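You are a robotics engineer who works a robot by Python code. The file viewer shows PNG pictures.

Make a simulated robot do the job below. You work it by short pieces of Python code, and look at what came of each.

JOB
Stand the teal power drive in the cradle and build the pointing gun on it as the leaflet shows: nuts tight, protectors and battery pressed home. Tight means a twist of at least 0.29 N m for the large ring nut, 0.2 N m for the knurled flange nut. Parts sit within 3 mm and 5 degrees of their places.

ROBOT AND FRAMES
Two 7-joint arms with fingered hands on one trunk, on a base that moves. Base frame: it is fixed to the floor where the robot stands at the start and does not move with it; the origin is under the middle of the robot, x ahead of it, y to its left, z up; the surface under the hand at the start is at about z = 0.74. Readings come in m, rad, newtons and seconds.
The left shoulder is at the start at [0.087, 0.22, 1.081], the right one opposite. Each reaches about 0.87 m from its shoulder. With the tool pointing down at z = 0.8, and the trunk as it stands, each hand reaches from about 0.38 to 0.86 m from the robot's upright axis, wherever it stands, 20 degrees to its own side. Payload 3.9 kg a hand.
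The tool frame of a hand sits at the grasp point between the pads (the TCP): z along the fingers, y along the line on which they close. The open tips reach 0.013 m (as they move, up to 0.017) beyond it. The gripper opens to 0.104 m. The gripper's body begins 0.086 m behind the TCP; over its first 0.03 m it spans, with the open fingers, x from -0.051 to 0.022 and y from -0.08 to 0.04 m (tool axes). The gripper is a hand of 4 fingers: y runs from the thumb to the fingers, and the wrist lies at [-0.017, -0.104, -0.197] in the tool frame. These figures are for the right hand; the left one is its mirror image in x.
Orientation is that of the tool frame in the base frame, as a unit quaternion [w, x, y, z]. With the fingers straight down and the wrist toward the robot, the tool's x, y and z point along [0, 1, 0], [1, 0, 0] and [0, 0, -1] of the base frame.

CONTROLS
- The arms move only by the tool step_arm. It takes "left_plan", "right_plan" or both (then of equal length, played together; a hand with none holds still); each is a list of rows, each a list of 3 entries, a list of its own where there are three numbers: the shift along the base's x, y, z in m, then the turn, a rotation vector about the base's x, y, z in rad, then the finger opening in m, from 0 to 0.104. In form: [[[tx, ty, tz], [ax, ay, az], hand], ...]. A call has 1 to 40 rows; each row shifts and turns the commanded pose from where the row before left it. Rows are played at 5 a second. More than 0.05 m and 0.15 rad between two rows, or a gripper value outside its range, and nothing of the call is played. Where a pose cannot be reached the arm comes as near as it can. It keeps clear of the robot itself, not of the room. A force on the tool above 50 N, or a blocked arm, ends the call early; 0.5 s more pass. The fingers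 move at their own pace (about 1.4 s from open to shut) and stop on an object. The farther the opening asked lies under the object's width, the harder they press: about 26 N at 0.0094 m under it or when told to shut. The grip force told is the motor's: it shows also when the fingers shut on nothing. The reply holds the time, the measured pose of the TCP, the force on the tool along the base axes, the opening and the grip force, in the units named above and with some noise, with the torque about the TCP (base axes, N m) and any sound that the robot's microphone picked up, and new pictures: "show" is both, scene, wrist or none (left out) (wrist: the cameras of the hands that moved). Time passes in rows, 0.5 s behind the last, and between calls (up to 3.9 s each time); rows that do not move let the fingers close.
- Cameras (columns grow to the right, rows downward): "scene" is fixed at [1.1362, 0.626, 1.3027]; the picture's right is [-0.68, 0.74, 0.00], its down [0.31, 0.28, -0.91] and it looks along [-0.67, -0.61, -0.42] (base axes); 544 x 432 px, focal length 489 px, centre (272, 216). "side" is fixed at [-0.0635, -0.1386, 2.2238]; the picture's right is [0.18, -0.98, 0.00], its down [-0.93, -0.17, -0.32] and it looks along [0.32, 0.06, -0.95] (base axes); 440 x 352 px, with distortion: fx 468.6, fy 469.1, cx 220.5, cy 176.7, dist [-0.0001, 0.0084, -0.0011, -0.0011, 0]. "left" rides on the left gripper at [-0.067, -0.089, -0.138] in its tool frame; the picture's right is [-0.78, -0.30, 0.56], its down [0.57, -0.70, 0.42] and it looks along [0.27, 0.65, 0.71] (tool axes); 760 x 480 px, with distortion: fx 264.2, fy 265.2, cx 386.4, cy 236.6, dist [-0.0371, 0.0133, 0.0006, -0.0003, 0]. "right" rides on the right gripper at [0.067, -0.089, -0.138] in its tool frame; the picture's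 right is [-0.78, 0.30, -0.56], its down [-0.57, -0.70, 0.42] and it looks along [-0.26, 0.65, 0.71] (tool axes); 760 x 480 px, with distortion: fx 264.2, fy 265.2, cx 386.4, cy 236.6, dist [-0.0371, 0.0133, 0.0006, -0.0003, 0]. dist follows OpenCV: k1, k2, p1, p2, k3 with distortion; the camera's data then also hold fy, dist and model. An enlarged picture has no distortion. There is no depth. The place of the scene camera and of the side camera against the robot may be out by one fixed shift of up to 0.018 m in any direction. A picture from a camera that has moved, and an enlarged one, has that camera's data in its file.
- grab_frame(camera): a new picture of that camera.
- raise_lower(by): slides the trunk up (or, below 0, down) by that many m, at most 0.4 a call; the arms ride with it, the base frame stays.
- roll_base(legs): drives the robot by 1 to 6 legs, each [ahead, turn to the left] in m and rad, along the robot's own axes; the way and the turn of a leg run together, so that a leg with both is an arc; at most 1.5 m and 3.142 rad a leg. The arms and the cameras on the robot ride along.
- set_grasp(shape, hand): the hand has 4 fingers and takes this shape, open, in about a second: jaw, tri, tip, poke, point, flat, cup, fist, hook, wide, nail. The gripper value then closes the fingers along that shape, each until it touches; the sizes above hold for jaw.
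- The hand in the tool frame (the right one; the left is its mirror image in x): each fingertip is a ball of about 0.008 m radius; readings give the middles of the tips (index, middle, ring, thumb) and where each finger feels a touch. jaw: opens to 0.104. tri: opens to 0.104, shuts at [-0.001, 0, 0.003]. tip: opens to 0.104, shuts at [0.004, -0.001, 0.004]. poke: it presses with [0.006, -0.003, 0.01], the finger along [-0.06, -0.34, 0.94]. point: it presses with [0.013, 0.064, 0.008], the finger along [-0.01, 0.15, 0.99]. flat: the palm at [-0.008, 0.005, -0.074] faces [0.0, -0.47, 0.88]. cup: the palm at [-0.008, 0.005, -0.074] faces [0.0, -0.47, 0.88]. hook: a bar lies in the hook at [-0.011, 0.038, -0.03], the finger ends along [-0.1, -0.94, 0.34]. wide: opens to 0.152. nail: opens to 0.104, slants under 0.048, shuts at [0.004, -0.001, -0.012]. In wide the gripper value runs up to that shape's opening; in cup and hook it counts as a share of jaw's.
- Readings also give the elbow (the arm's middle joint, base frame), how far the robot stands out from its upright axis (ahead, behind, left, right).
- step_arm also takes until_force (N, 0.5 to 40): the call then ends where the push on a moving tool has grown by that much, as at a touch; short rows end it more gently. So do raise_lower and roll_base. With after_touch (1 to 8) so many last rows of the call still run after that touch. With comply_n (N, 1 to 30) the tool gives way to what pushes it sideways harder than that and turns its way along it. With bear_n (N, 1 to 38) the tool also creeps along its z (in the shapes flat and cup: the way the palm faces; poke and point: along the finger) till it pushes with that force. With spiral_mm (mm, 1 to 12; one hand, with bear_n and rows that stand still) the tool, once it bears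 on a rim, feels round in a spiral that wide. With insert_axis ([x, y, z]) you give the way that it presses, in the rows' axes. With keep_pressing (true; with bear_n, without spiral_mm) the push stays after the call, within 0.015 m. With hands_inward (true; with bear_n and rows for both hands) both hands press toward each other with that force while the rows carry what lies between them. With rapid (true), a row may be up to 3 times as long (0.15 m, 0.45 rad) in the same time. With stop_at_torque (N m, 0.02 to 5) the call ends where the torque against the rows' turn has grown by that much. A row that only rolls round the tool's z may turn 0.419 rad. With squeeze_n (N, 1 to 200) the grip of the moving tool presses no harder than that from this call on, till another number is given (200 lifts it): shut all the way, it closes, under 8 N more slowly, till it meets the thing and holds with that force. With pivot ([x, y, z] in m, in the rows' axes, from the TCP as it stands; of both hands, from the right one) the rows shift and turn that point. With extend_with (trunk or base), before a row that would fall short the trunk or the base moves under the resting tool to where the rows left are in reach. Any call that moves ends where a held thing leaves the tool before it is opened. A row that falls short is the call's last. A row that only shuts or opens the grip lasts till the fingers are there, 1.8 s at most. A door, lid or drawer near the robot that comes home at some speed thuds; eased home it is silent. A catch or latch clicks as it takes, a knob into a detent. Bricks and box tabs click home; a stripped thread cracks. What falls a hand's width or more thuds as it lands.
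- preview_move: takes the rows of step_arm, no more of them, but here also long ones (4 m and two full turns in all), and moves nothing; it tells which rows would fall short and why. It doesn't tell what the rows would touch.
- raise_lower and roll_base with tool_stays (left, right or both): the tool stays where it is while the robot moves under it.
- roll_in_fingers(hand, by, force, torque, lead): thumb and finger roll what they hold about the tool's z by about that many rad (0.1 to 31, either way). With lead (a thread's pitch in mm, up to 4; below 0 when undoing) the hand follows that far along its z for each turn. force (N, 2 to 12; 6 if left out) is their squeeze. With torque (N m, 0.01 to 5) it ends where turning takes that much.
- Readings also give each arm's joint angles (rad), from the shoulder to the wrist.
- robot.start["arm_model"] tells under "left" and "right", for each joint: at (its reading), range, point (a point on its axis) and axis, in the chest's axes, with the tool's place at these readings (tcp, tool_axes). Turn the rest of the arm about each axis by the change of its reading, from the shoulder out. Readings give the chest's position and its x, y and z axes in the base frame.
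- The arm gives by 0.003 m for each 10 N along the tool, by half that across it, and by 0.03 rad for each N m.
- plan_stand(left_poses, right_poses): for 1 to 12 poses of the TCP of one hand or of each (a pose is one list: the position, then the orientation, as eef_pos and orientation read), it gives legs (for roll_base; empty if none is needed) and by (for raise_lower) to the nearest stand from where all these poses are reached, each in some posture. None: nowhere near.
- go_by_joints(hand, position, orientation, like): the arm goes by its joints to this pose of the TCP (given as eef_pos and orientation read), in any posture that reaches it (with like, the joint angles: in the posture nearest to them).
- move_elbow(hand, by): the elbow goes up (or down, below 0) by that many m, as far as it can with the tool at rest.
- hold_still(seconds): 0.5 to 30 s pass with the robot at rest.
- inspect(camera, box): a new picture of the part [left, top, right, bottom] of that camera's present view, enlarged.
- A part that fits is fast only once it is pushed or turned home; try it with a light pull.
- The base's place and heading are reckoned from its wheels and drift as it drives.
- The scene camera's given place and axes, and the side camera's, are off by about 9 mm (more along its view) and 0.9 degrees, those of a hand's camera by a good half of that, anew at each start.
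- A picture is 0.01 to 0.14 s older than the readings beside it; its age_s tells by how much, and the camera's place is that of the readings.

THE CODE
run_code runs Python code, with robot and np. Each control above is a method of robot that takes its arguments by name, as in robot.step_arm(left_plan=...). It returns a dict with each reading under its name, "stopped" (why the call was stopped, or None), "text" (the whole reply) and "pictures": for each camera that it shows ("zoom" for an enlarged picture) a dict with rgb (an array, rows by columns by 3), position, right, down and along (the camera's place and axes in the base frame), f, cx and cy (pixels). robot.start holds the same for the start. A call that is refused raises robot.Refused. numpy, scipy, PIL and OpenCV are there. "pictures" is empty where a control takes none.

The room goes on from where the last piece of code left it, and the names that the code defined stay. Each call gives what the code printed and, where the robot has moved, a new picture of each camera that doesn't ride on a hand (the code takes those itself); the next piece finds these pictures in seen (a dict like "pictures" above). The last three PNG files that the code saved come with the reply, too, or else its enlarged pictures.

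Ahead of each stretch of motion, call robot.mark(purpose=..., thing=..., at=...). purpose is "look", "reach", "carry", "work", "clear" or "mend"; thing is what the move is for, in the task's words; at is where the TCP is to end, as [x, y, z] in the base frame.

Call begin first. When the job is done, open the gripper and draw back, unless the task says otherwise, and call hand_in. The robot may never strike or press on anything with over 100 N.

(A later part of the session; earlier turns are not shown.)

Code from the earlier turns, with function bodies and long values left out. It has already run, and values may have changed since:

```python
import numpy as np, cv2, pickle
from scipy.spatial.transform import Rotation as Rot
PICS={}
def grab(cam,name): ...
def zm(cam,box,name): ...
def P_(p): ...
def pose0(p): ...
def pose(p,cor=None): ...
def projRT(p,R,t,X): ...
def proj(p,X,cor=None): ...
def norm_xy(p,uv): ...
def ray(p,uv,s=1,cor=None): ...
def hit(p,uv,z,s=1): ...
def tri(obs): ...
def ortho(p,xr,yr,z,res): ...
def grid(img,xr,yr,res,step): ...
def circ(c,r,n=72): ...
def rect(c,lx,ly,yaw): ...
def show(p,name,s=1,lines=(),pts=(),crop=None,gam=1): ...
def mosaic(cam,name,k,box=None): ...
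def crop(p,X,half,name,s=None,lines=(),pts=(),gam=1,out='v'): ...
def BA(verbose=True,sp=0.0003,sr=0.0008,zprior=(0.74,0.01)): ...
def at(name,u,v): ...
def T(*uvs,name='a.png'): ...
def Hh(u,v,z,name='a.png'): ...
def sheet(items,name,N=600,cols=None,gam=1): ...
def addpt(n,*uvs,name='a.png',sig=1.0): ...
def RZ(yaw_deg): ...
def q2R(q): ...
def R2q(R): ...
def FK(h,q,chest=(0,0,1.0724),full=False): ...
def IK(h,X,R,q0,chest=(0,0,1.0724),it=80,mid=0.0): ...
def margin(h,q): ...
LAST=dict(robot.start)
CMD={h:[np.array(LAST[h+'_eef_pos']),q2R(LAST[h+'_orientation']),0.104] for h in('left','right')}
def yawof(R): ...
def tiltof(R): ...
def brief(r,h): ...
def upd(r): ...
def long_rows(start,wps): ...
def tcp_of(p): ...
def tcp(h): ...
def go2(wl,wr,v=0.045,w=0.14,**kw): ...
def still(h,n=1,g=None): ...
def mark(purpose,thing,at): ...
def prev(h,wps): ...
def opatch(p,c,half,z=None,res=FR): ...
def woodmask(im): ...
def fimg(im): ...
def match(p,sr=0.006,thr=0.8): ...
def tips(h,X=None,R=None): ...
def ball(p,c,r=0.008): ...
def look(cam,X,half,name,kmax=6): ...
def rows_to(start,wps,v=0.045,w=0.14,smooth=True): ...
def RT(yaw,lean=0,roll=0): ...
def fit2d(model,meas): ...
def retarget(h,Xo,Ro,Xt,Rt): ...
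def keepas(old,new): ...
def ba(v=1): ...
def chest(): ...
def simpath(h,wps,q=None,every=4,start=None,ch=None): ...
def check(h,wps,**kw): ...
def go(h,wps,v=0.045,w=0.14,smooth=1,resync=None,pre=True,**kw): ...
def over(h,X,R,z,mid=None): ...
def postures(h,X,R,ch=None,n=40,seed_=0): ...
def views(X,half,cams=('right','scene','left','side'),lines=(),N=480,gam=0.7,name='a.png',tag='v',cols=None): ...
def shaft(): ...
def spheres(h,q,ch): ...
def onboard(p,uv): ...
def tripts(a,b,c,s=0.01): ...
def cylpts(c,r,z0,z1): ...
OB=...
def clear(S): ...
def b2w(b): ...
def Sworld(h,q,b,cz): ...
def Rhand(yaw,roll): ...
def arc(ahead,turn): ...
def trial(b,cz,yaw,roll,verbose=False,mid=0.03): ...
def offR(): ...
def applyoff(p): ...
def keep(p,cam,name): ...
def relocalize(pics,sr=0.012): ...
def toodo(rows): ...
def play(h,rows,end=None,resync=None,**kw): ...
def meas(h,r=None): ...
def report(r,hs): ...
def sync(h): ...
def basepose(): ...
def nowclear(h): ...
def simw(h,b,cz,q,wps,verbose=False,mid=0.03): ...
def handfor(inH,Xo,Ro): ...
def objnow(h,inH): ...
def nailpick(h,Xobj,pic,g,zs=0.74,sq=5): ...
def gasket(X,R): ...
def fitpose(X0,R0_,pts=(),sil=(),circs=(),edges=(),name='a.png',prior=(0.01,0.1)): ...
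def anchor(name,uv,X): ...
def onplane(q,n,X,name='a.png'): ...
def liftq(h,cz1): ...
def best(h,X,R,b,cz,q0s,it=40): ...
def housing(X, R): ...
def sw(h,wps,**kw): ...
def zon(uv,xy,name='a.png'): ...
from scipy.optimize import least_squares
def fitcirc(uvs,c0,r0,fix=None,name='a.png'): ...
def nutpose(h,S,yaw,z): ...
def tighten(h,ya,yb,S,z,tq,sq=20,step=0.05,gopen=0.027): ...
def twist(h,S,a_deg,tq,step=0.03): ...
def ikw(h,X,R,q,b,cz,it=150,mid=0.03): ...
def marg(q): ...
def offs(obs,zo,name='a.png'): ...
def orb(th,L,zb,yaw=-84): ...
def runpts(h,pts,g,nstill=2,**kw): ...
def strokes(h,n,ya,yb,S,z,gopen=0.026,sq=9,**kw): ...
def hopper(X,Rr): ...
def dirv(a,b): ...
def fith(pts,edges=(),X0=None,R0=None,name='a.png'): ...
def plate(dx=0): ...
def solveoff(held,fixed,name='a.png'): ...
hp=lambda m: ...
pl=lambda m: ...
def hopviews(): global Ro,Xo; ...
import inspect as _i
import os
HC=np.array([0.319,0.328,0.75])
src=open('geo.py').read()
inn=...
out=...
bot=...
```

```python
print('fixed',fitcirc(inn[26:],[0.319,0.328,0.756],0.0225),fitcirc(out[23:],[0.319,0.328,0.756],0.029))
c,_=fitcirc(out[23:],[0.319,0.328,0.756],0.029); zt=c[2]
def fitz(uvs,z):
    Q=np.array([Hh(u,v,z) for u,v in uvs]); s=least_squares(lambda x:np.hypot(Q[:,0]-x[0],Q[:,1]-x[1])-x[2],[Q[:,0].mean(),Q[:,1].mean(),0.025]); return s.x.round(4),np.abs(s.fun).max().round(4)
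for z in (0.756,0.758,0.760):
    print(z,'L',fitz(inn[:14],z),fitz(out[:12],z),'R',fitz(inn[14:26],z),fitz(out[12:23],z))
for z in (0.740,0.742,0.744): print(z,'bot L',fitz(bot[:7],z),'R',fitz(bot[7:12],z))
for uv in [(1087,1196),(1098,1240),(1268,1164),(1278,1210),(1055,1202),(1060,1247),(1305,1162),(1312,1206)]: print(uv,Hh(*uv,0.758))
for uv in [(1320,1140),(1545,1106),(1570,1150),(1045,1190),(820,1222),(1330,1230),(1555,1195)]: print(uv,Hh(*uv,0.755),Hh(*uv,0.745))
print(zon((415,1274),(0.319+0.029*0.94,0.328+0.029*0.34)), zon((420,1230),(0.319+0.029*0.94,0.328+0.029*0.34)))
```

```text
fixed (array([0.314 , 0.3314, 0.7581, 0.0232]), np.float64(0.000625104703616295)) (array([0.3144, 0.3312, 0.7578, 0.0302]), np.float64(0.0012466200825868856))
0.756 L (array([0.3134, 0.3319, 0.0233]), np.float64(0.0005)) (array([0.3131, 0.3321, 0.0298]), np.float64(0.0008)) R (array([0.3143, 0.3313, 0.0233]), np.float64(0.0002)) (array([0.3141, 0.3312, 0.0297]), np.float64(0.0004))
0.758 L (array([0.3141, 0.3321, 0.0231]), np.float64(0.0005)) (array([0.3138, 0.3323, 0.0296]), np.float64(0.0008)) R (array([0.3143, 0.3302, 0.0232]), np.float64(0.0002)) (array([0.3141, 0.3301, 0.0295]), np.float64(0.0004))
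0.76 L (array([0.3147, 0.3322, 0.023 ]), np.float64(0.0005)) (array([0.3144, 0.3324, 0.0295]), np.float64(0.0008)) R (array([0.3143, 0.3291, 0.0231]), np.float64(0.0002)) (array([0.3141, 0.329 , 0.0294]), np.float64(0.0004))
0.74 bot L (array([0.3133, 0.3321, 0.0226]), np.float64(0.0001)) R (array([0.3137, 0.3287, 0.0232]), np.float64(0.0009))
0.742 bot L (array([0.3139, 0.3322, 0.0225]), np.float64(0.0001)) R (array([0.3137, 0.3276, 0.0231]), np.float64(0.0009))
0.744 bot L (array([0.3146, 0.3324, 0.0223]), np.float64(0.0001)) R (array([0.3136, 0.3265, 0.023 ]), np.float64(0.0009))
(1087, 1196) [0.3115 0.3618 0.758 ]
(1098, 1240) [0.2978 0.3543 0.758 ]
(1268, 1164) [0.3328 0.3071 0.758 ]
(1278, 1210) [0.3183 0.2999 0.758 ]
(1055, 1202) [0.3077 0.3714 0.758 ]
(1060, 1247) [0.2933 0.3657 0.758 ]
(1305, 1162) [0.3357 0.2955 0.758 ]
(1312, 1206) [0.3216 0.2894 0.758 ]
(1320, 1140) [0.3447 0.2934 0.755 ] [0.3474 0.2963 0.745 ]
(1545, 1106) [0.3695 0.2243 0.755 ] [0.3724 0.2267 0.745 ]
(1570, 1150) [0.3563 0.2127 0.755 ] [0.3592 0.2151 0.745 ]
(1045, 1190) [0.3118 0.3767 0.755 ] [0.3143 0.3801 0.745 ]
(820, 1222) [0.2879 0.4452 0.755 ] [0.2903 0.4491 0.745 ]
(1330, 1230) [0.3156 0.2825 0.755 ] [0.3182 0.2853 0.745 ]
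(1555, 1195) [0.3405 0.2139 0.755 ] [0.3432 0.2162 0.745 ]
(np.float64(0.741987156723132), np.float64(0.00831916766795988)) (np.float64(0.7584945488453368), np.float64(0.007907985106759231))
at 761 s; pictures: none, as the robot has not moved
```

```python
HC=np.array([0.314,0.3315,0.749]); HY=-69.5
ST=np.array([0.589,-0.080,0.767]); NZ=np.array([0.48,0.326,0.775]); RN=np.array([0.308,-0.277,0.752])
look('scene',ST,0.04,'s1'); look('side',ST,0.04,'s2'); look('scene',NZ,0.05,'s3'); look('side',NZ,0.05,'s4'); look('left',NZ,0.04,'s5'); look('right',NZ,0.04,'s6')
sheet([('s1',ST,0.04),('s2',ST,0.04),('s3',NZ,0.05),('s4',NZ,0.05),('s5',NZ,0.045),('s6',NZ,0.05)],'a.png',N=600,cols=3,gam=0.7)
print([k for k in PICS.keys()])
print(OB)
```

```text
[ 0.477 , -0.0166,  0.876 ],
       [ 0.4808, -0.0026,  0.876 ]]), 'rotor': array([[ 0.4248, -0.0026,  1.048 ],
       [ 0.4218,  0.0084,  1.048 ],
       [ 0.4138,  0.0164,  1.048 ],
       [ 0.4028,  0.0194,  1.048 ],
       [ 0.3918,  0.0164,  1.048 ],
       [ 0.3837,  0.0084,  1.048 ],
       [ 0.3808, -0.0026,  1.048 ],
       [ 0.3837, -0.0136,  1.048 ],
       [ 0.3918, -0.0217,  1.048 ],
       [ 0.4028, -0.0246,  1.048 ],
       [ 0.4138, -0.0217,  1.048 ],
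       [ 0.4218, -0.0136,  1.048 ],
       [ 0.4248, -0.0026,  1.048 ],
       [ 0.4248, -0.0026,  1.038 ],
       [ 0.4218,  0.0084,  1.038 ],
       [ 0.4138,  0.0164,  1.038 ],
       [ 0.4028,  0.0194,  1.038 ],
       [ 0.3918,  0.0164,  1.038 ],
       [ 0.3837,  0.0084,  1.038 ],
       [ 0.3808, -0.0026,  1.038 ],
       [ 0.3837, -0.0136,  1.038 ],
       [ 0.3918, -0.0217,  1.038 ],
       [ 0.4028, -0.0246,  1.038 ],
       [ 0.4138, -0.0217,  1.038 ],
       [ 0.4218, -0.0136,  1.038 ],
       [ 0.4248, -0.0026,  1.038 ],
       [ 0.4248, -0.0026,  1.028 ],
       [ 0.4218,  0.0084,  1.028 ],
       [ 0.4138,  0.0164,  1.028 ],
       [ 0.4028,  0.0194,  1.028 ],
       [ 0.3918,  0.0164,  1.028 ],
       [ 0.3837,  0.0084,  1.028 ],
       [ 0.3808, -0.0026,  1.028 ],
       [ 0.3837, -0.0136,  1.028 ],
       [ 0.3918, -0.0217,  1.028 ],
       [ 0.4028, -0.0246,  1.028 ],
       [ 0.4138, -0.0217,  1.028 ],
       [ 0.4218, -0.0136,  1.028 ],
       [ 0.4248, -0.0026,  1.028 ],
       [ 0.4248, -0.0026,  1.018 ],
       [ 0.4218,  0.0084,  1.018 ],
       [ 0.4138,  0.0164,  1.018 ],
       [ 0.4028,  0.0194,  1.018 ],
       [ 0.3918,  0.0164,  1.018 ],
       [ 0.3837,  0.0084,  1.018 ],
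       [ 0.3808, -0.0026,  1.018 ],
       [ 0.3837, -0.0136,  1.018 ],
       [ 0.3918, -0.0217,  1.018 ],
       [ 0.4028, -0.0246,  1.018 ],
       [ 0.4138, -0.0217,  1.018 ],
       [ 0.4218, -0.0136,  1.018 ],
       [ 0.4248, -0.0026,  1.018 ],
       [ 0.4248, -0.0026,  1.008 ],
       [ 0.4218,  0.0084,  1.008 ],
       [ 0.4138,  0.0164,  1.008 ],
       [ 0.4028,  0.0194,  1.008 ],
       [ 0.3918,  0.0164,  1.008 ],
       [ 0.3837,  0.0084,  1.008 ],
       [ 0.3808, -0.0026,  1.008 ],
       [ 0.3837, -0.0136,  1.008 ],
       [ 0.3918, -0.0217,  1.008 ],
       [ 0.4028, -0.0246,  1.008 ],
       [ 0.4138, -0.0217,  1.008 ],
       [ 0.4218, -0.0136,  1.008 ],
       [ 0.4248, -0.0026,  1.008 ],
       [ 0.4248, -0.0026,  0.998 ],
       [ 0.4218,  0.0084,  0.998 ],
       [ 0.4138,  0.0164,  0.998 ],
       [ 0.4028,  0.0194,  0.998 ],
       [ 0.3918,  0.0164,  0.998 ],
       [ 0.3837,  0.0084,  0.998 ],
       [ 0.3808, -0.0026,  0.998 ],
       [ 0.3837, -0.0136,  0.998 ],
       [ 0.3918, -0.0217,  0.998 ],
       [ 0.4028, -0.0246,  0.998 ],
       [ 0.4138, -0.0217,  0.998 ],
       [ 0.4218, -0.0136,  0.998 ],
       [ 0.4248, -0.0026,  0.998 ],
       [ 0.4248, -0.0026,  0.988 ],
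       [ 0.4218,  0.0084,  0.988 ],
       [ 0.4138,  0.0164,  0.988 ],
       [ 0.4028,  0.0194,  0.988 ],
       [ 0.3918,  0.0164,  0.988 ],
       [ 0.3837,  0.0084,  0.988 ],
       [ 0.3808, -0.0026,  0.988 ],
       [ 0.3837, -0.0136,  0.988 ],
       [ 0.3918, -0.0217,  0.988 ],
       [ 0.4028, -0.0246,  0.988 ],
       [ 0.4138, -0.0217,  0.988 ],
       [ 0.4218, -0.0136,  0.988 ],
       [ 0.4248, -0.0026,  0.988 ],
       [ 0.4248, -0.0026,  0.978 ],
       [ 0.4218,  0.0084,  0.978 ],
       [ 0.4138,  0.0164,  0.978 ],
       [ 0.4028,  0.0194,  0.978 ],
       [ 0.3918,  0.0164,  0.978 ],
       [ 0.3837,  0.0084,  0.978 ],
       [ 0.3808, -0.0026,  0.978 ],
       [ 0.3837, -0.0136,  0.978 ],
       [ 0.3918, -0.0217,  0.978 ],
       [ 0.4028, -0.0246,  0.978 ],
       [ 0.4138, -0.0217,  0.978 ],
       [ 0.4218, -0.0136,  0.978 ],
       [ 0.4248, -0.0026,  0.978 ],
       [ 0.4248, -0.0026,  0.968 ],
       [ 0.4218,  0.0084,  0.968 ],
       [ 0.4138,  0.0164,  0.968 ],
       [ 0.4028,  0.0194,  0.968 ],
       [ 0.3918,  0.0164,  0.968 ],
       [ 0.3837,  0.0084,  0.968 ],
       [ 0.3808, -0.0026,  0.968 ],
       [ 0.3837, -0.0136,  0.968 ],
       [ 0.3918, -0.0217,  0.968 ],
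       [ 0.4028, -0.0246,  0.968 ],
       [ 0.4138, -0.0217,  0.968 ],
       [ 0.4218, -0.0136,  0.968 ],
       [ 0.4248, -0.0026,  0.968 ],
       [ 0.4248, -0.0026,  0.958 ],
       [ 0.4218,  0.0084,  0.958 ],
       [ 0.4138,  0.0164,  0.958 ],
       [ 0.4028,  0.0194,  0.958 ],
       [ 0.3918,  0.0164,  0.958 ],
       [ 0.3837,  0.0084,  0.958 ],
       [ 0.3808, -0.0026,  0.958 ],
       [ 0.3837, -0.0136,  0.958 ],
       [ 0.3918, -0.0217,  0.958 ],
       [ 0.4028, -0.0246,  0.958 ],
       [ 0.4138, -0.0217,  0.958 ],
       [ 0.4218, -0.0136,  0.958 ],
       [ 0.4248, -0.0026,  0.958 ],
       [ 0.4248, -0.0026,  0.948 ],
       [ 0.4218,  0.0084,  0.948 ],
       [ 0.4138,  0.0164,  0.948 ],
       [ 0.4028,  0.0194,  0.948 ],
       [ 0.3918,  0.0164,  0.948 ],
       [ 0.3837,  0.0084,  0.948 ],
       [ 0.3808, -0.0026,  0.948 ],
       [ 0.3837, -0.0136,  0.948 ],
       [ 0.3918, -0.0217,  0.948 ],
       [ 0.4028, -0.0246,  0.948 ],
       [ 0.4138, -0.0217,  0.948 ],
       [ 0.4218, -0.0136,  0.948 ],
       [ 0.4248, -0.0026,  0.948 ],
       [ 0.4248, -0.0026,  0.938 ],
       [ 0.4218,  0.0084,  0.938 ],
       [ 0.4138,  0.0164,  0.938 ],
       [ 0.4028,  0.0194,  0.938 ],
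       [ 0.3918,  0.0164,  0.938 ],
       [ 0.3837,  0.0084,  0.938 ],
       [ 0.3808, -0.0026,  0.938 ],
       [ 0.3837, -0.0136,  0.938 ],
       [ 0.3918, -0.0217,  0.938 ],
       [ 0.4028, -0.0246,  0.938 ],
       [ 0.4138, -0.0217,  0.938 ],
       [ 0.4218, -0.0136,  0.938 ],
       [ 0.4248, -0.0026,  0.938 ],
       [ 0.4248, -0.0026,  0.928 ],
       [ 0.4218,  0.0084,  0.928 ],
       [ 0.4138,  0.0164,  0.928 ],
       [ 0.4028,  0.0194,  0.928 ],
       [ 0.3918,  0.0164,  0.928 ],
       [ 0.3837,  0.0084,  0.928 ],
       [ 0.3808, -0.0026,  0.928 ],
       [ 0.3837, -0.0136,  0.928 ],
       [ 0.3918, -0.0217,  0.928 ],
       [ 0.4028, -0.0246,  0.928 ],
       [ 0.4138, -0.0217,  0.928 ],
       [ 0.4218, -0.0136,  0.928 ],
       [ 0.4248, -0.0026,  0.928 ],
       [ 0.4248, -0.0026,  0.918 ],
       [ 0.4218,  0.0084,  0.918 ],
       [ 0.4138,  0.0164,  0.918 ],
       [ 0.4028,  0.0194,  0.918 ],
       [ 0.3918,  0.0164,  0.918 ],
       [ 0.3837,  0.0084,  0.918 ],
       [ 0.3808, -0.0026,  0.918 ],
       [ 0.3837, -0.0136,  0.918 ],
       [ 0.3918, -0.0217,  0.918 ],
       [ 0.4028, -0.0246,  0.918 ],
       [ 0.4138, -0.0217,  0.918 ],
       [ 0.4218, -0.0136,  0.918 ],
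       [ 0.4248, -0.0026,  0.918 ],
       [ 0.4248, -0.0026,  0.908 ],
       [ 0.4218,  0.0084,  0.908 ],
       [ 0.4138,  0.0164,  0.908 ],
       [ 0.4028,  0.0194,  0.908 ],
       [ 0.3918,  0.0164,  0.908 ],
       [ 0.3837,  0.0084,  0.908 ],
       [ 0.3808, -0.0026,  0.908 ],
       [ 0.3837, -0.0136,  0.908 ],
       [ 0.3918, -0.0217,  0.908 ],
       [ 0.4028, -0.0246,  0.908 ],
       [ 0.4138, -0.0217,  0.908 ],
       [ 0.4218, -0.0136,  0.908 ],
       [ 0.4248, -0.0026,  0.908 ],
       [ 0.4318, -0.0026,  1.0123],
       [ 0.4308,  0.0049,  1.0123],
       [ 0.4279,  0.0119,  1.0123],
       [ 0.4233,  0.0179,  1.0123],
       [ 0.4173,  0.0225,  1.0123],
       [ 0.4103,  0.0254,  1.0123],
       [ 0.4028,  0.0264,  1.0123],
       [ 0.3953,  0.0254,  1.0123],
       [ 0.3883,  0.0225,  1.0123],
       [ 0.3823,  0.0179,  1.0123],
       [ 0.3777,  0.0119,  1.0123],
       [ 0.3748,  0.0049,  1.0123],
       [ 0.3738, -0.0026,  1.0123],
       [ 0.3748, -0.0101,  1.0123],
       [ 0.3777, -0.0171,  1.0123],
       [ 0.3823, -0.0231,  1.0123],
       [ 0.3883, -0.0278,  1.0123],
       [ 0.3953, -0.0307,  1.0123],
       [ 0.4028, -0.0316,  1.0123],
       [ 0.4103, -0.0307,  1.0123],
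       [ 0.4173, -0.0278,  1.0123],
       [ 0.4233, -0.0231,  1.0123],
       [ 0.4279, -0.0171,  1.0123],
       [ 0.4308, -0.0101,  1.0123],
       [ 0.4318, -0.0026,  1.0123]])}
at 761 s; pictures: a.png
```

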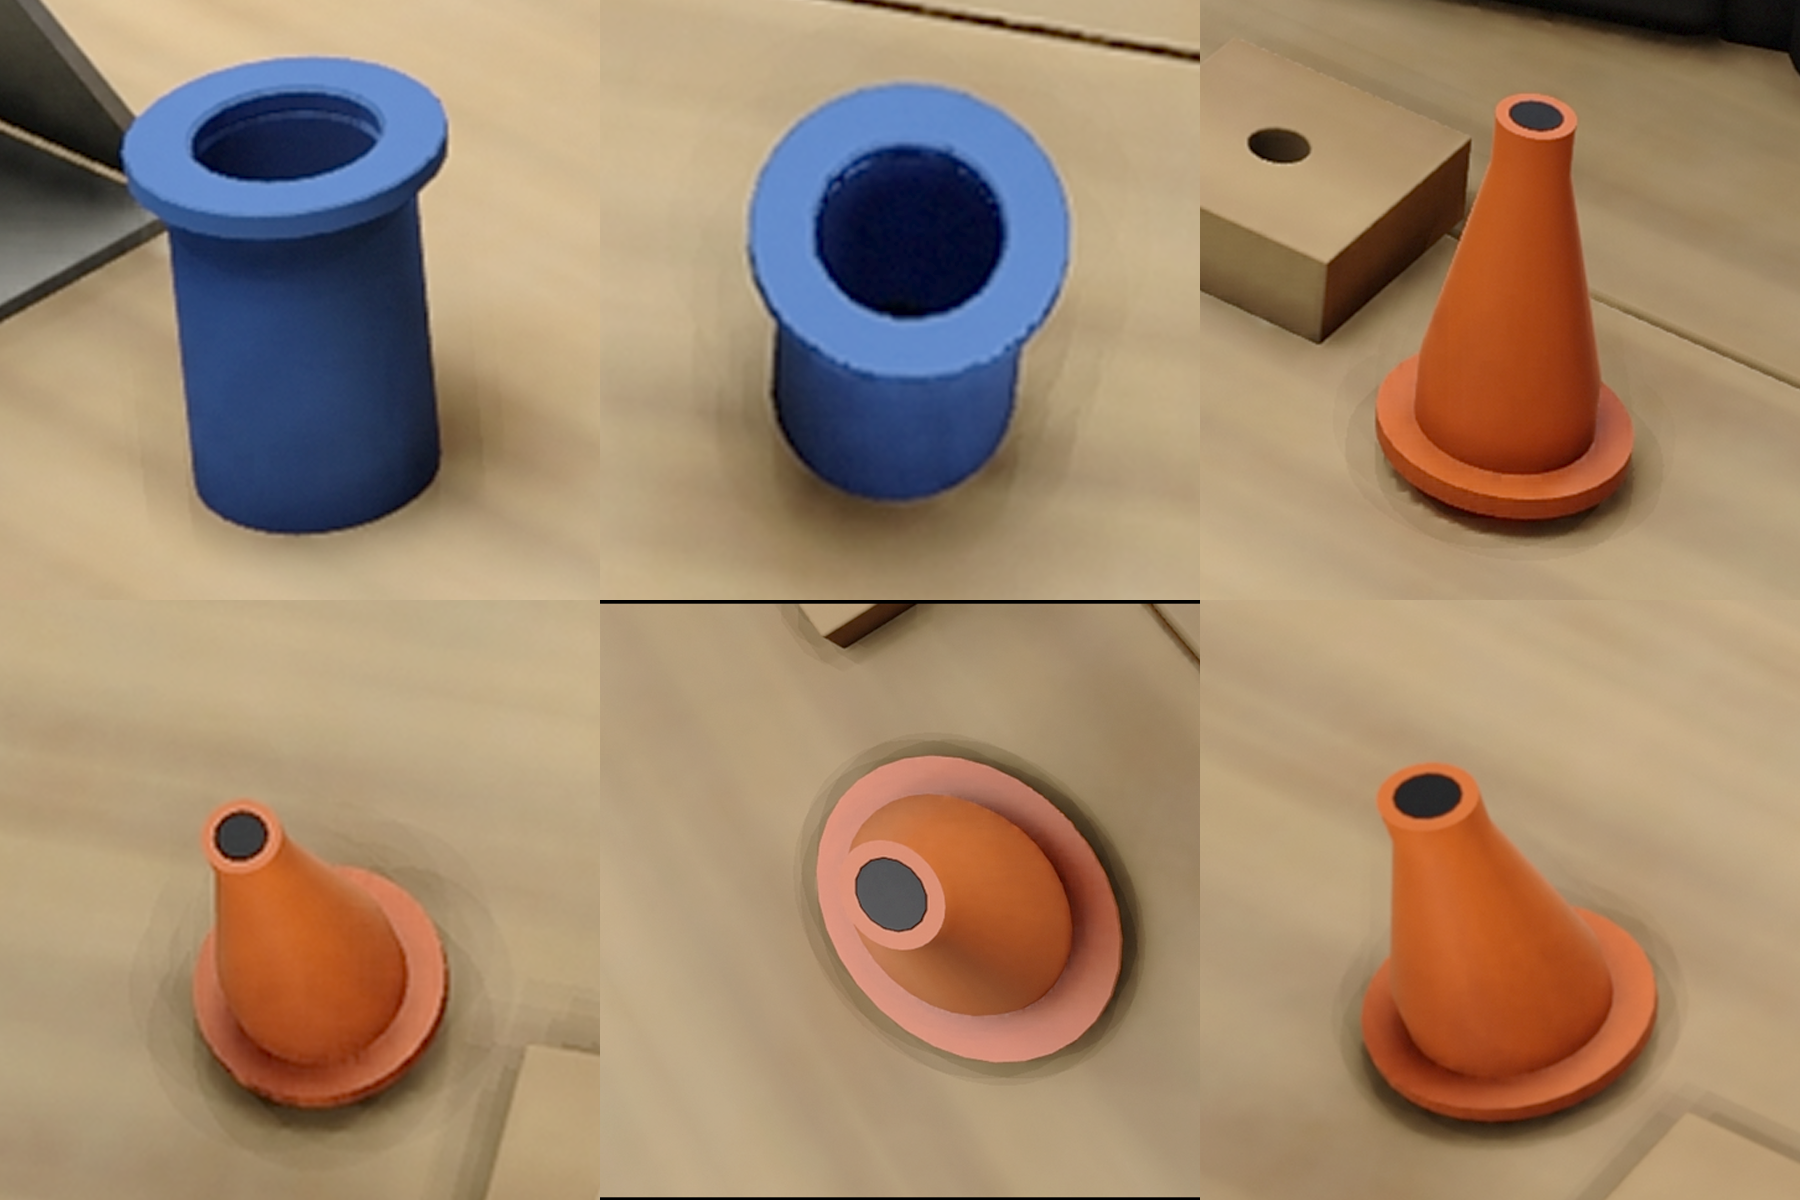

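```python
print(list(OB.keys()))
so=[(123,152),(180,88),(290,58),(400,75),(446,118),(400,183),(290,216),(170,203),(750,228),(795,125),(910,83),(1025,128),(1069,232),(1025,335),(910,377),(795,333)]
si=[(191,147),(290,91),(383,124),(290,181),(815,232),(910,145),(1005,232),(910,319)]
print('st flange',fitcirc(so,[0.589,-0.08,0.791],0.021),'bore',fitcirc(si,[0.589,-0.08,0.791],0.012))
sb=[(197,495),(240,526),(310,533),(390,512),(439,465),(782,425),(830,482),(900,500),(970,475),(1013,410)]
print('st bottom',fitcirc(sb,[0.589,-0.08,0.74],0.0165), fitz(sb[:5],0.74), fitz(sb[5:],0.74))
print('flange bottom',fitcirc([(130,185),(200,230),(290,238),(400,205),(445,150)],[0.589,-0.08,0.787],0.0215,fix=None))
X,e=tri([at('a.png',1536,115),at('a.png',241,836),at('a.png',891,894),at('a.png',1427,795)]); print('nozzle tip',X,e)
X,e=tri([at('a.png',1536,115),at('a.png',241,836)]); print('nozzle tip fixed',X,e)
nf=[(1376,420),(1410,470),(1500,496),(1590,482),(1634,432),(195,985),(240,1070),(320,1097),(410,1055),(444,975),(400,890)]
print('nz flange top',fitcirc(nf,[0.48,0.326,0.747],0.0215))
nb=[(1416,420),(1450,462),(1510,473),(1570,463),(1597,425),(240,1030),(310,1066),(380,1035),(408,975)]
print('nz cone base',fitcirc(nb,[0.48,0.326,0.747],0.015))
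print('tip',fitz([(1496,115),(1536,93),(1576,118),(1536,139)],X[2]),fitz([(201,836),(241,799),(281,836),(241,874)],X[2]))
```

```text
['board', 'housing', 'stator', 'drive', 'rotor']
st flange (array([ 0.5883, -0.0805,  0.7915,  0.0211]), np.float64(0.0004092307744339649)) bore (array([ 0.588 , -0.0805,  0.7915,  0.0124]), np.float64(0.00027967986575999637))
st bottom (array([ 0.5883, -0.0806,  0.7404,  0.0165]), np.float64(0.0003002846372844835)) (array([ 0.588 , -0.0813,  0.0165]), np.float64(0.0001)) (array([ 0.588 , -0.0806,  0.0162]), np.float64(0.0001))
flange bottom (array([0.6965, 0.0635, 0.8888, 0.0166]), np.float64(0.00031712757422141385))
nozzle tip [0.4759 0.3272 0.8097] [0.4811 0.3458 0.7498 0.6878]
nozzle tip fixed [0.476  0.3271 0.8103] [0.0866 0.0866]
nz flange top (array([0.4763, 0.3268, 0.7488, 0.021 ]), np.float64(0.001435938421292228))
nz cone base (array([0.476 , 0.3272, 0.749 , 0.0152]), np.float64(0.0011640621757695816))
tip (array([0.4763, 0.3272, 0.0066]), np.float64(0.0001)) (array([0.4759, 0.3272, 0.0066]), np.float64(0.0001))
at 761 s; pictures: none, as the robot has not moved
```

```python
ST=np.array([0.5883,-0.0805,0.7915]); NZ=np.array([0.476,0.3272,0.810])
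BA=np.array([0.4027,-0.0035,1.048])
hpts=[]
for s in np.linspace(0,1,8):
    w=0.029+0.0255*s; y=0.0288+0.0925*s; zt=0.995+0.0525*s
    for x in np.linspace(-w,w,7): hpts+= [[0.4024+x,y,zt],[0.4024+x,y,0.943]]
    for z in np.linspace(0.943,zt,6): hpts+= [[0.4024-w,y,z],[0.4024+w,y,z]]
OB['hopper']=np.array(hpts); 
if 'housing' in OB: print(OB['housing'].mean(0)); OB.pop('housing')
print(OB['stator'].mean(0))
print(CMD['left'][0],yawof(CMD['left'][1]),LAST['left_joint angles'],LAST['left_shape'], LAST["trunk travel left (down, up)"], LAST['stands out'])
print([j['range'] for j in robot.start['arm_model']['left']['joints']] if 'joints' in robot.start['arm_model']['left'] else robot.start['arm_model']['left'].keys())
for y0,y1 in [(20.5,-89.5),(-159.5,-89.5)]:
    print('----',y0)
    wps=[(np.array([0.314,0.3315,0.83]),RZ(y0),0.085),(np.array([0.314,0.3315,0.755]),RZ(y0),0.085),(np.array([0.33,0.30,1.0]),RZ((y0+y1)/2),0),(np.array([0.4027,0.1,1.11]),RZ(y1),0),(np.array([0.4027,-0.0035,1.09]),RZ(y1),0),(np.array([0.4027,-0.0035,1.028]),RZ(y1),0)]
    sw('left',wps); check('left',wps)
```

```text
[0.5852 0.046  0.818 ]
[ 0.5895 -0.08    0.768 ]
[0.4901 0.2705 0.9938] -94.94929914662684 [1.126, 1.609, -1.002, 1.487, 2.346, -1.41, -1.211] tri [-0.581, 0.359] [0.595, 0.244, 0.56, 0.294]
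dict_keys(['at', 'range', 'point', 'axis', 'slides', 'tcp', 'tool_axes'])
---- 20.5
---- -159.5
at 761 s; pictures: scene, side
```

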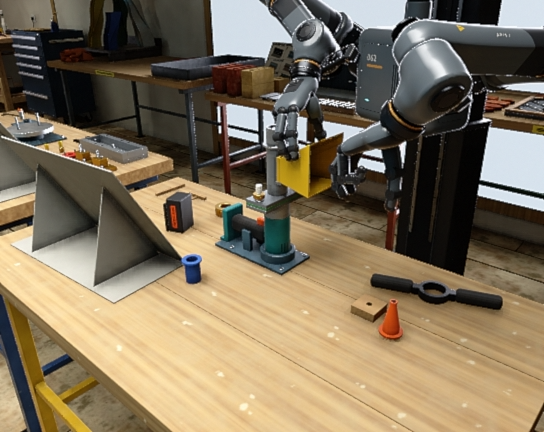

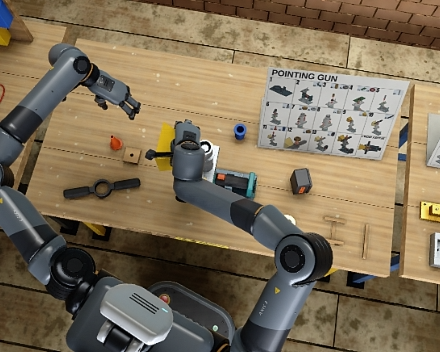

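```python
print(robot.start['arm_model']['left']['range']); print(robot.start['arm_model']['right']['range'])
for y0,y1 in [(20.5,-89.5),(-159.5,-89.5)]:
    print('----',y0)
    wps=[(np.array([0.314,0.3315,0.83]),RZ(y0),0.085),(np.array([0.314,0.3315,0.755]),RZ(y0),0.085),(np.array([0.33,0.30,1.0]),RZ((y0+y1)/2),0),(np.array([0.4027,0.1,1.11]),RZ(y1),0),(np.array([0.4027,-0.0035,1.09]),RZ(y1),0),(np.array([0.4027,-0.0035,1.028]),RZ(y1),0)]
    o=sw('left',wps); print(o)
import dis
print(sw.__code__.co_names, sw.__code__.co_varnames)
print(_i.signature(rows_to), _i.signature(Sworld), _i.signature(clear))
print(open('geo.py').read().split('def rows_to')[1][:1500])
```

```text
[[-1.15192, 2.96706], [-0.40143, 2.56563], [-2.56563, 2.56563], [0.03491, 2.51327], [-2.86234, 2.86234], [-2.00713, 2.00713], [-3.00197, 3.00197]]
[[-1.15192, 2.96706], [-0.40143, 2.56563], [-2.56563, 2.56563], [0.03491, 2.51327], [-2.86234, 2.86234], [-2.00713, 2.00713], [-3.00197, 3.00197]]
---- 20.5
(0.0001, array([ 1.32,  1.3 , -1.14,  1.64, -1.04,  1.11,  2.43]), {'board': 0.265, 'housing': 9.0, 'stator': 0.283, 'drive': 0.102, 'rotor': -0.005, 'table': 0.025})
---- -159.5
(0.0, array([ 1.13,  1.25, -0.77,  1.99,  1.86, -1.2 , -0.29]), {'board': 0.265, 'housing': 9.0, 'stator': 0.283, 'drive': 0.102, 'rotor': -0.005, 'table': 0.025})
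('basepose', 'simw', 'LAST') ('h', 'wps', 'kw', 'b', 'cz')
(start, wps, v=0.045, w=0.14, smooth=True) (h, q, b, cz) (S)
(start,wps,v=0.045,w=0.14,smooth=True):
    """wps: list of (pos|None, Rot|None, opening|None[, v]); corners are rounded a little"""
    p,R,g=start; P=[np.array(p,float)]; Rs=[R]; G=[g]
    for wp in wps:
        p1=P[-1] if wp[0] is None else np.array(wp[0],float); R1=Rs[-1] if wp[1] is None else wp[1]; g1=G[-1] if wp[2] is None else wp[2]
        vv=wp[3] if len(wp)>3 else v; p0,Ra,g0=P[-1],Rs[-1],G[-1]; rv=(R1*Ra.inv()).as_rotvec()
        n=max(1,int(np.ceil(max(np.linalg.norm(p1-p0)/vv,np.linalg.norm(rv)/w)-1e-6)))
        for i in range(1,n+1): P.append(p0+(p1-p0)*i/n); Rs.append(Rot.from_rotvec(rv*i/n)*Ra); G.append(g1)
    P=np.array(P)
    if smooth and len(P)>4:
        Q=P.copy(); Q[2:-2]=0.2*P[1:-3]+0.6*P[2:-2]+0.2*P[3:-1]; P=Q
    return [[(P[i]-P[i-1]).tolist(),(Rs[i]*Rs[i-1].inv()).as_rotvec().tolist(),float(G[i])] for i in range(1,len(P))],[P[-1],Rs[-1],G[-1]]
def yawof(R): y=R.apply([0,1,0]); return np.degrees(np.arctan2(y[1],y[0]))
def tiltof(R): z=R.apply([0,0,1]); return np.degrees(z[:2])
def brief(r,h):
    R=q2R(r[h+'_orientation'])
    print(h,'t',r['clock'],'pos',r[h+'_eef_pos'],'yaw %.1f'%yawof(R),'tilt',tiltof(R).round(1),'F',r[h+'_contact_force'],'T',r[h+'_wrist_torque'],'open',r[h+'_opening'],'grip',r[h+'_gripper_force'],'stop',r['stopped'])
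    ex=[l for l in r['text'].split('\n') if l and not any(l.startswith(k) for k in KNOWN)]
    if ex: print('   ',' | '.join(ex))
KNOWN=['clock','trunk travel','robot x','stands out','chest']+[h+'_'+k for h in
at 761 s; pictures: none, as the robot has not moved
```

```python
def cylpts(c,r,z0,z1,n=16,dz=0.008): return np.vstack([circ([c[0],c[1],z],r,n) for z in np.linspace(z0,z1,max(2,int((z1-z0)/dz)+1))])
def boxpts(c,l,yaw=0,d=0.008):
    g=[np.linspace(-l[i]/2,l[i]/2,max(2,int(l[i]/d)+1)) for i in range(3)]; Q=np.array(np.meshgrid(*g)).reshape(3,-1).T
    Q=Q[(np.abs(Q)>np.array(l)/2-1e-6).any(1)]; return np.array(c)+Rot.from_euler('z',yaw,degrees=True).apply(Q)
OB2={'board':OB['board'],'drive':OB['drive'],'barrel':OB['rotor'],'hopper':OB['hopper'],
     'prot':np.vstack([cylpts((0.458,-0.004),0.012,0.90,0.94),cylpts((0.3455,-0.005),0.012,0.90,0.94)]),
     'nozzle':cylpts(NZ,0.015,0.74,0.81),'battery':boxpts([0.441,-0.30,0.786],[0.053,0.042,0.09],19),'stator':cylpts(ST,0.021,0.74,0.7915)}
HANDLEPTS=np.vstack([boxpts([0.4027,-0.0035,1.022],[0.25,0.026,0.02],0.5),cylpts(BA,0.03,1.013,1.031)])
from scipy.spatial import cKDTree
def sim(h,wps,q=None,start=None,b=None,cz=None,verbose=True,skip=()):
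    b0,cz0=basepose(); b=b or b0; cz=cz or cz0
    q=np.array(LAST[h+'_joint angles'] if q is None else q); st=start or CMD[h]; KT={k:cKDTree(v) for k,v in OB2.items() if k not in skip}
    p,R,g=st; out=[]
    for wp in wps:
        rows,end=rows_to([p,R,g],[wp[:3]],0.02,0.08,0); mn={}; em=0; dq=0
        for rw in rows:
            p=p+np.array(rw[0]); R=Rot.from_rotvec(rw[1])*R; q0=q.copy(); q,e=ikw(h,p,R,q,b,cz)[:2]; em=max(em,e); dq=max(dq,np.abs(q-q0).max())
            S=Sworld(h,q,b,cz)
            for k,t in KT.items():
                d=t.query(S[:,:3])[0]-S[:,3]; i=d.argmin()
                if d[i]<mn.get(k,(9,))[0]: mn[k]=(round(float(d[i]),3),int(i))
        g=end[2]
        if verbose: print(p.round(3),round(yawof(R)),'e%.4f dq%.2f'%(em,dq),q.round(2),{k:v for k,v in mn.items() if v[0]<0.04})
    return q,[p,R,g]
y0,y1=-159.5,-89.5
wps=[(np.array([0.314,0.3315,0.83]),RZ(y0),0.085),(np.array([0.314,0.3315,0.755]),RZ(y0),0.085),(np.array([0.33,0.30,1.0]),RZ((y0+y1)/2),0),(np.array([0.4027,0.1,1.11]),RZ(y1),0),(np.array([0.4027,-0.0035,1.09]),RZ(y1),0),(np.array([0.4027,-0.0035,1.028]),RZ(y1),0)]
_=sim('left',wps)
Pc,Rc,_=CMD['right']
for ys in (20,40,60):
    print('right',ys)
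    wps=[(Pc+Rc.apply([0,0,-0.075]),Rc,0.104),(np.array([0.44,-0.06,1.13]),RZ(10),0.07),(np.array([0.53,-0.14,1.0]),RZ(ys),0.07),(np.array([0.5883,-0.0805,0.86]),RZ(ys),0.07),(np.array([0.5883,-0.0805,0.79]),RZ(ys),0.07)]
    q,st=sim('right',wps); check('right',wps)
    OB2['handle']=HANDLEPTS
    sim('right',[(np.array([0.57,-0.11,0.92]),RZ(ys),0),(np.array([0.50,-0.11,1.12]),RZ(ys),0),(np.array([0.4027,-0.0035,1.125]),RZ(ys),0),(np.array([0.4027,-0.0035,1.055]),RZ(ys),0)],q=q,start=st)
    OB2.pop('handle')
```

```text
[0.314 0.332 0.83 ] -160 e0.0000 dq0.08 [ 0.59  1.73 -0.89  1.93  2.19 -1.57 -2.19] {}
[0.314 0.332 0.755] -160 e0.0000 dq0.04 [ 0.51  1.58 -0.94  1.83  2.05 -1.49 -2.22] {}
[0.33 0.3  1.  ] -124 e0.0000 dq0.05 [ 0.73  2.04 -0.71  1.93  2.63 -1.54 -1.67] {}
[0.403 0.1   1.11 ] -89 e0.0000 dq0.11 [ 1.08  1.5  -0.53  1.93  2.15 -1.39 -0.45] {'hopper': (0.038, 7)}
[ 0.403 -0.003  1.09 ] -90 e0.0000 dq0.05 [ 1.21  1.21 -0.67  1.92  1.91 -1.34 -0.25] {}
[ 0.403 -0.004  1.028] -90 e0.0000 dq0.03 [ 1.09  1.22 -0.72  1.98  1.83 -1.23 -0.28] {'barrel': (-0.005, 8), 'hopper': (0.037, 5)}
right 20
[0.404 0.057 1.09 ] 0 e0.0000 dq0.06 [ 2.05  0.68 -1.55  1.84  1.46 -0.94  1.54] {'barrel': (0.006, 9), 'hopper': (0.025, 7)}
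[ 0.44 -0.06  1.13] 10 e0.0000 dq0.09 [ 1.94  0.8  -1.4   1.7   1.53 -1.15  0.93] {}
[ 0.53 -0.14  1.  ] 20 e0.0000 dq0.07 [ 1.59  0.68 -1.35  1.36  1.46 -0.95  0.43] {}
[ 0.588 -0.08   0.86 ] 20 e0.0000 dq0.13 [ 1.44  0.18 -1.33  0.74  1.34 -0.8   0.25] {'board': (0.023, 9), 'barrel': (0.014, 12)}
[ 0.588 -0.08   0.79 ] 20 e0.0014 dq0.22 [ 1.42 -0.04 -1.45  0.36  1.58 -0.66  0.02] {'board': (0.018, 3), 'drive': (0.005, 0), 'barrel': (0.005, 13), 'prot': (0.015, 12), 'stator': (0.01, 8)}
[ 0.57 -0.11  0.92] 20 e0.0000 dq0.26 [ 1.5   0.42 -1.34  1.05  1.37 -0.87  0.35] {'board': (0.012, 9), 'drive': (0.01, 0), 'barrel': (0.01, 12), 'prot': (0.021, 0), 'stator': (0.028, 8), 'handle': (0.007, 12)}
[ 0.5  -0.11  1.12] 20 e0.0000 dq0.06 [ 1.68  0.68 -1.12  1.4   1.46 -1.22  0.47] {}
[ 0.403 -0.004  1.125] 20 e0.0000 dq0.07 [ 1.77  0.71 -1.16  1.79  1.42 -1.27  0.88] {}
[ 0.403 -0.004  1.055] 20 e0.0000 dq0.04 [ 1.68  0.72 -1.26  1.88  1.28 -1.17  0.96] {'barrel': (0.018, 8), 'handle': (0.033, 8)}
right 40
[0.404 0.057 1.09 ] 0 e0.0000 dq0.06 [ 2.05  0.68 -1.55  1.84  1.46 -0.94  1.54] {'barrel': (0.006, 9), 'hopper': (0.025, 7)}
[ 0.44 -0.06  1.13] 10 e0.0000 dq0.09 [ 1.94  0.8  -1.4   1.7   1.53 -1.15  0.93] {}
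[ 0.53 -0.14  1.  ] 40 e0.0000 dq0.15 [ 1.54  0.61 -1.2   1.19  1.69 -1.03 -0.14] {}
[ 0.588 -0.08   0.86 ] 40 e0.0135 dq0.31 [ 1.54 -0.09 -1.03  0.15  1.65 -0.92 -0.63] {'board': (0.033, 9)}
[ 0.588 -0.08   0.79 ] 40 e0.0362 dq0.08 [ 1.44 -0.16 -1.06  0.07  1.68 -0.83 -0.73] {'board': (0.039, 3), 'drive': (0.034, 0), 'barrel': (0.022, 13), 'stator': (-0.007, 8)}
PREVIEW right hand would fall short: row 4, 5 (row 4: the arm is stretched; short by 0.015 m and 0.0 rad; no clear posture reaches the last pose from here; it does with the base 0.1 m ahead and 0.0 to the left; it does with the tool turned by [-0.052, -0.524, 0.0] rad about the base axes; with extend_with the robot looks for a place from which the rows are in reach)
right fingertips at the last pose, as now bent (base frame): [[0.619, -0.042, 0.785], [0.629, -0.063, 0.785], [0.606, -0.107, 0.853], [0.55, -0.114, 0.787]]
[ 0.57 -0.11  0.92] 40 e0.0254 dq0.39 [ 1.44  0.29 -1.05  0.8   1.5  -1.01 -0.3 ] {'board': (0.023, 9), 'drive': (0.038, 0), 'barrel': (0.031, 13), 'stator': (0.017, 8), 'handle': (0.026, 13)}
[ 0.5  -0.11  1.12] 40 e0.0000 dq0.09 [ 1.6   0.59 -0.92  1.25  1.56 -1.31 -0.01] {}
[ 0.403 -0.004  1.125] 40 e0.0000 dq0.08 [ 1.63  0.67 -0.99  1.72  1.52 -1.27  0.44] {}
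[ 0.403 -0.004  1.055] 40 e0.0000 dq0.03 [ 1.54  0.69 -1.09  1.81  1.41 -1.15  0.48] {'barrel': (0.018, 8), 'handle': (0.033, 8)}
right 60
[0.404 0.057 1.09 ] 0 e0.0000 dq0.06 [ 2.05  0.68 -1.55  1.84  1.46 -0.94  1.54] {'barrel': (0.006, 9), 'hopper': (0.025, 7)}
[ 0.44 -0.06  1.13] 10 e0.0000 dq0.09 [ 1.94  0.8  -1.4   1.7   1.53 -1.15  0.93] {}
[ 0.53 -0.14  1.  ] 60 e0.0000 dq0.17 [ 1.54  0.45 -1.03  0.87  1.82 -1.25 -0.68] {}
[ 0.588 -0.08   0.86 ] 60 e0.0524 dq0.24 [ 1.52 -0.07 -0.88  0.16  1.65 -1.11 -1.02] {}
[ 0.588 -0.08   0.79 ] 60 e0.0722 dq0.03 [ 1.4  -0.1  -0.92  0.16  1.66 -1.03 -1.08] {'stator': (-0.007, 9)}
PREVIEW right hand would fall short: row 4, 5 (row 4: the arm is stretched; short by 0.089 m and 0.0 rad; no clear posture reaches the last pose from here; it does with the base 0.1 m ahead and 0.0 to the left and the trunk moved by -0.15; with extend_with the robot looks for a place from which the rows are in reach)
right fingertips at the last pose, as now bent (base frame): [[0.604, -0.034, 0.785], [0.62, -0.051, 0.785], [0.614, -0.1, 0.853], [0.564, -0.126, 0.787]]
[ 0.57 -0.11  0.92] 60 e0.0623 dq0.03 [ 1.61  0.01 -0.82  0.16  1.64 -1.22 -1.02] {'stator': (0.011, 9)}
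[ 0.5  -0.11  1.12] 60 e0.0109 dq0.23 [ 1.61  0.46 -0.77  0.99  1.66 -1.47 -0.47] {}
[ 0.403 -0.004  1.125] 60 e0.0000 dq0.11 [ 1.57  0.59 -0.87  1.58  1.67 -1.34 -0.01] {}
[ 0.403 -0.004  1.055] 60 e0.0000 dq0.03 [ 1.46  0.62 -0.96  1.68  1.6  -1.22 -0.  ] {'barrel': (0.018, 8), 'handle': (0.033, 8)}
at 761 s; pictures: scene, side
```

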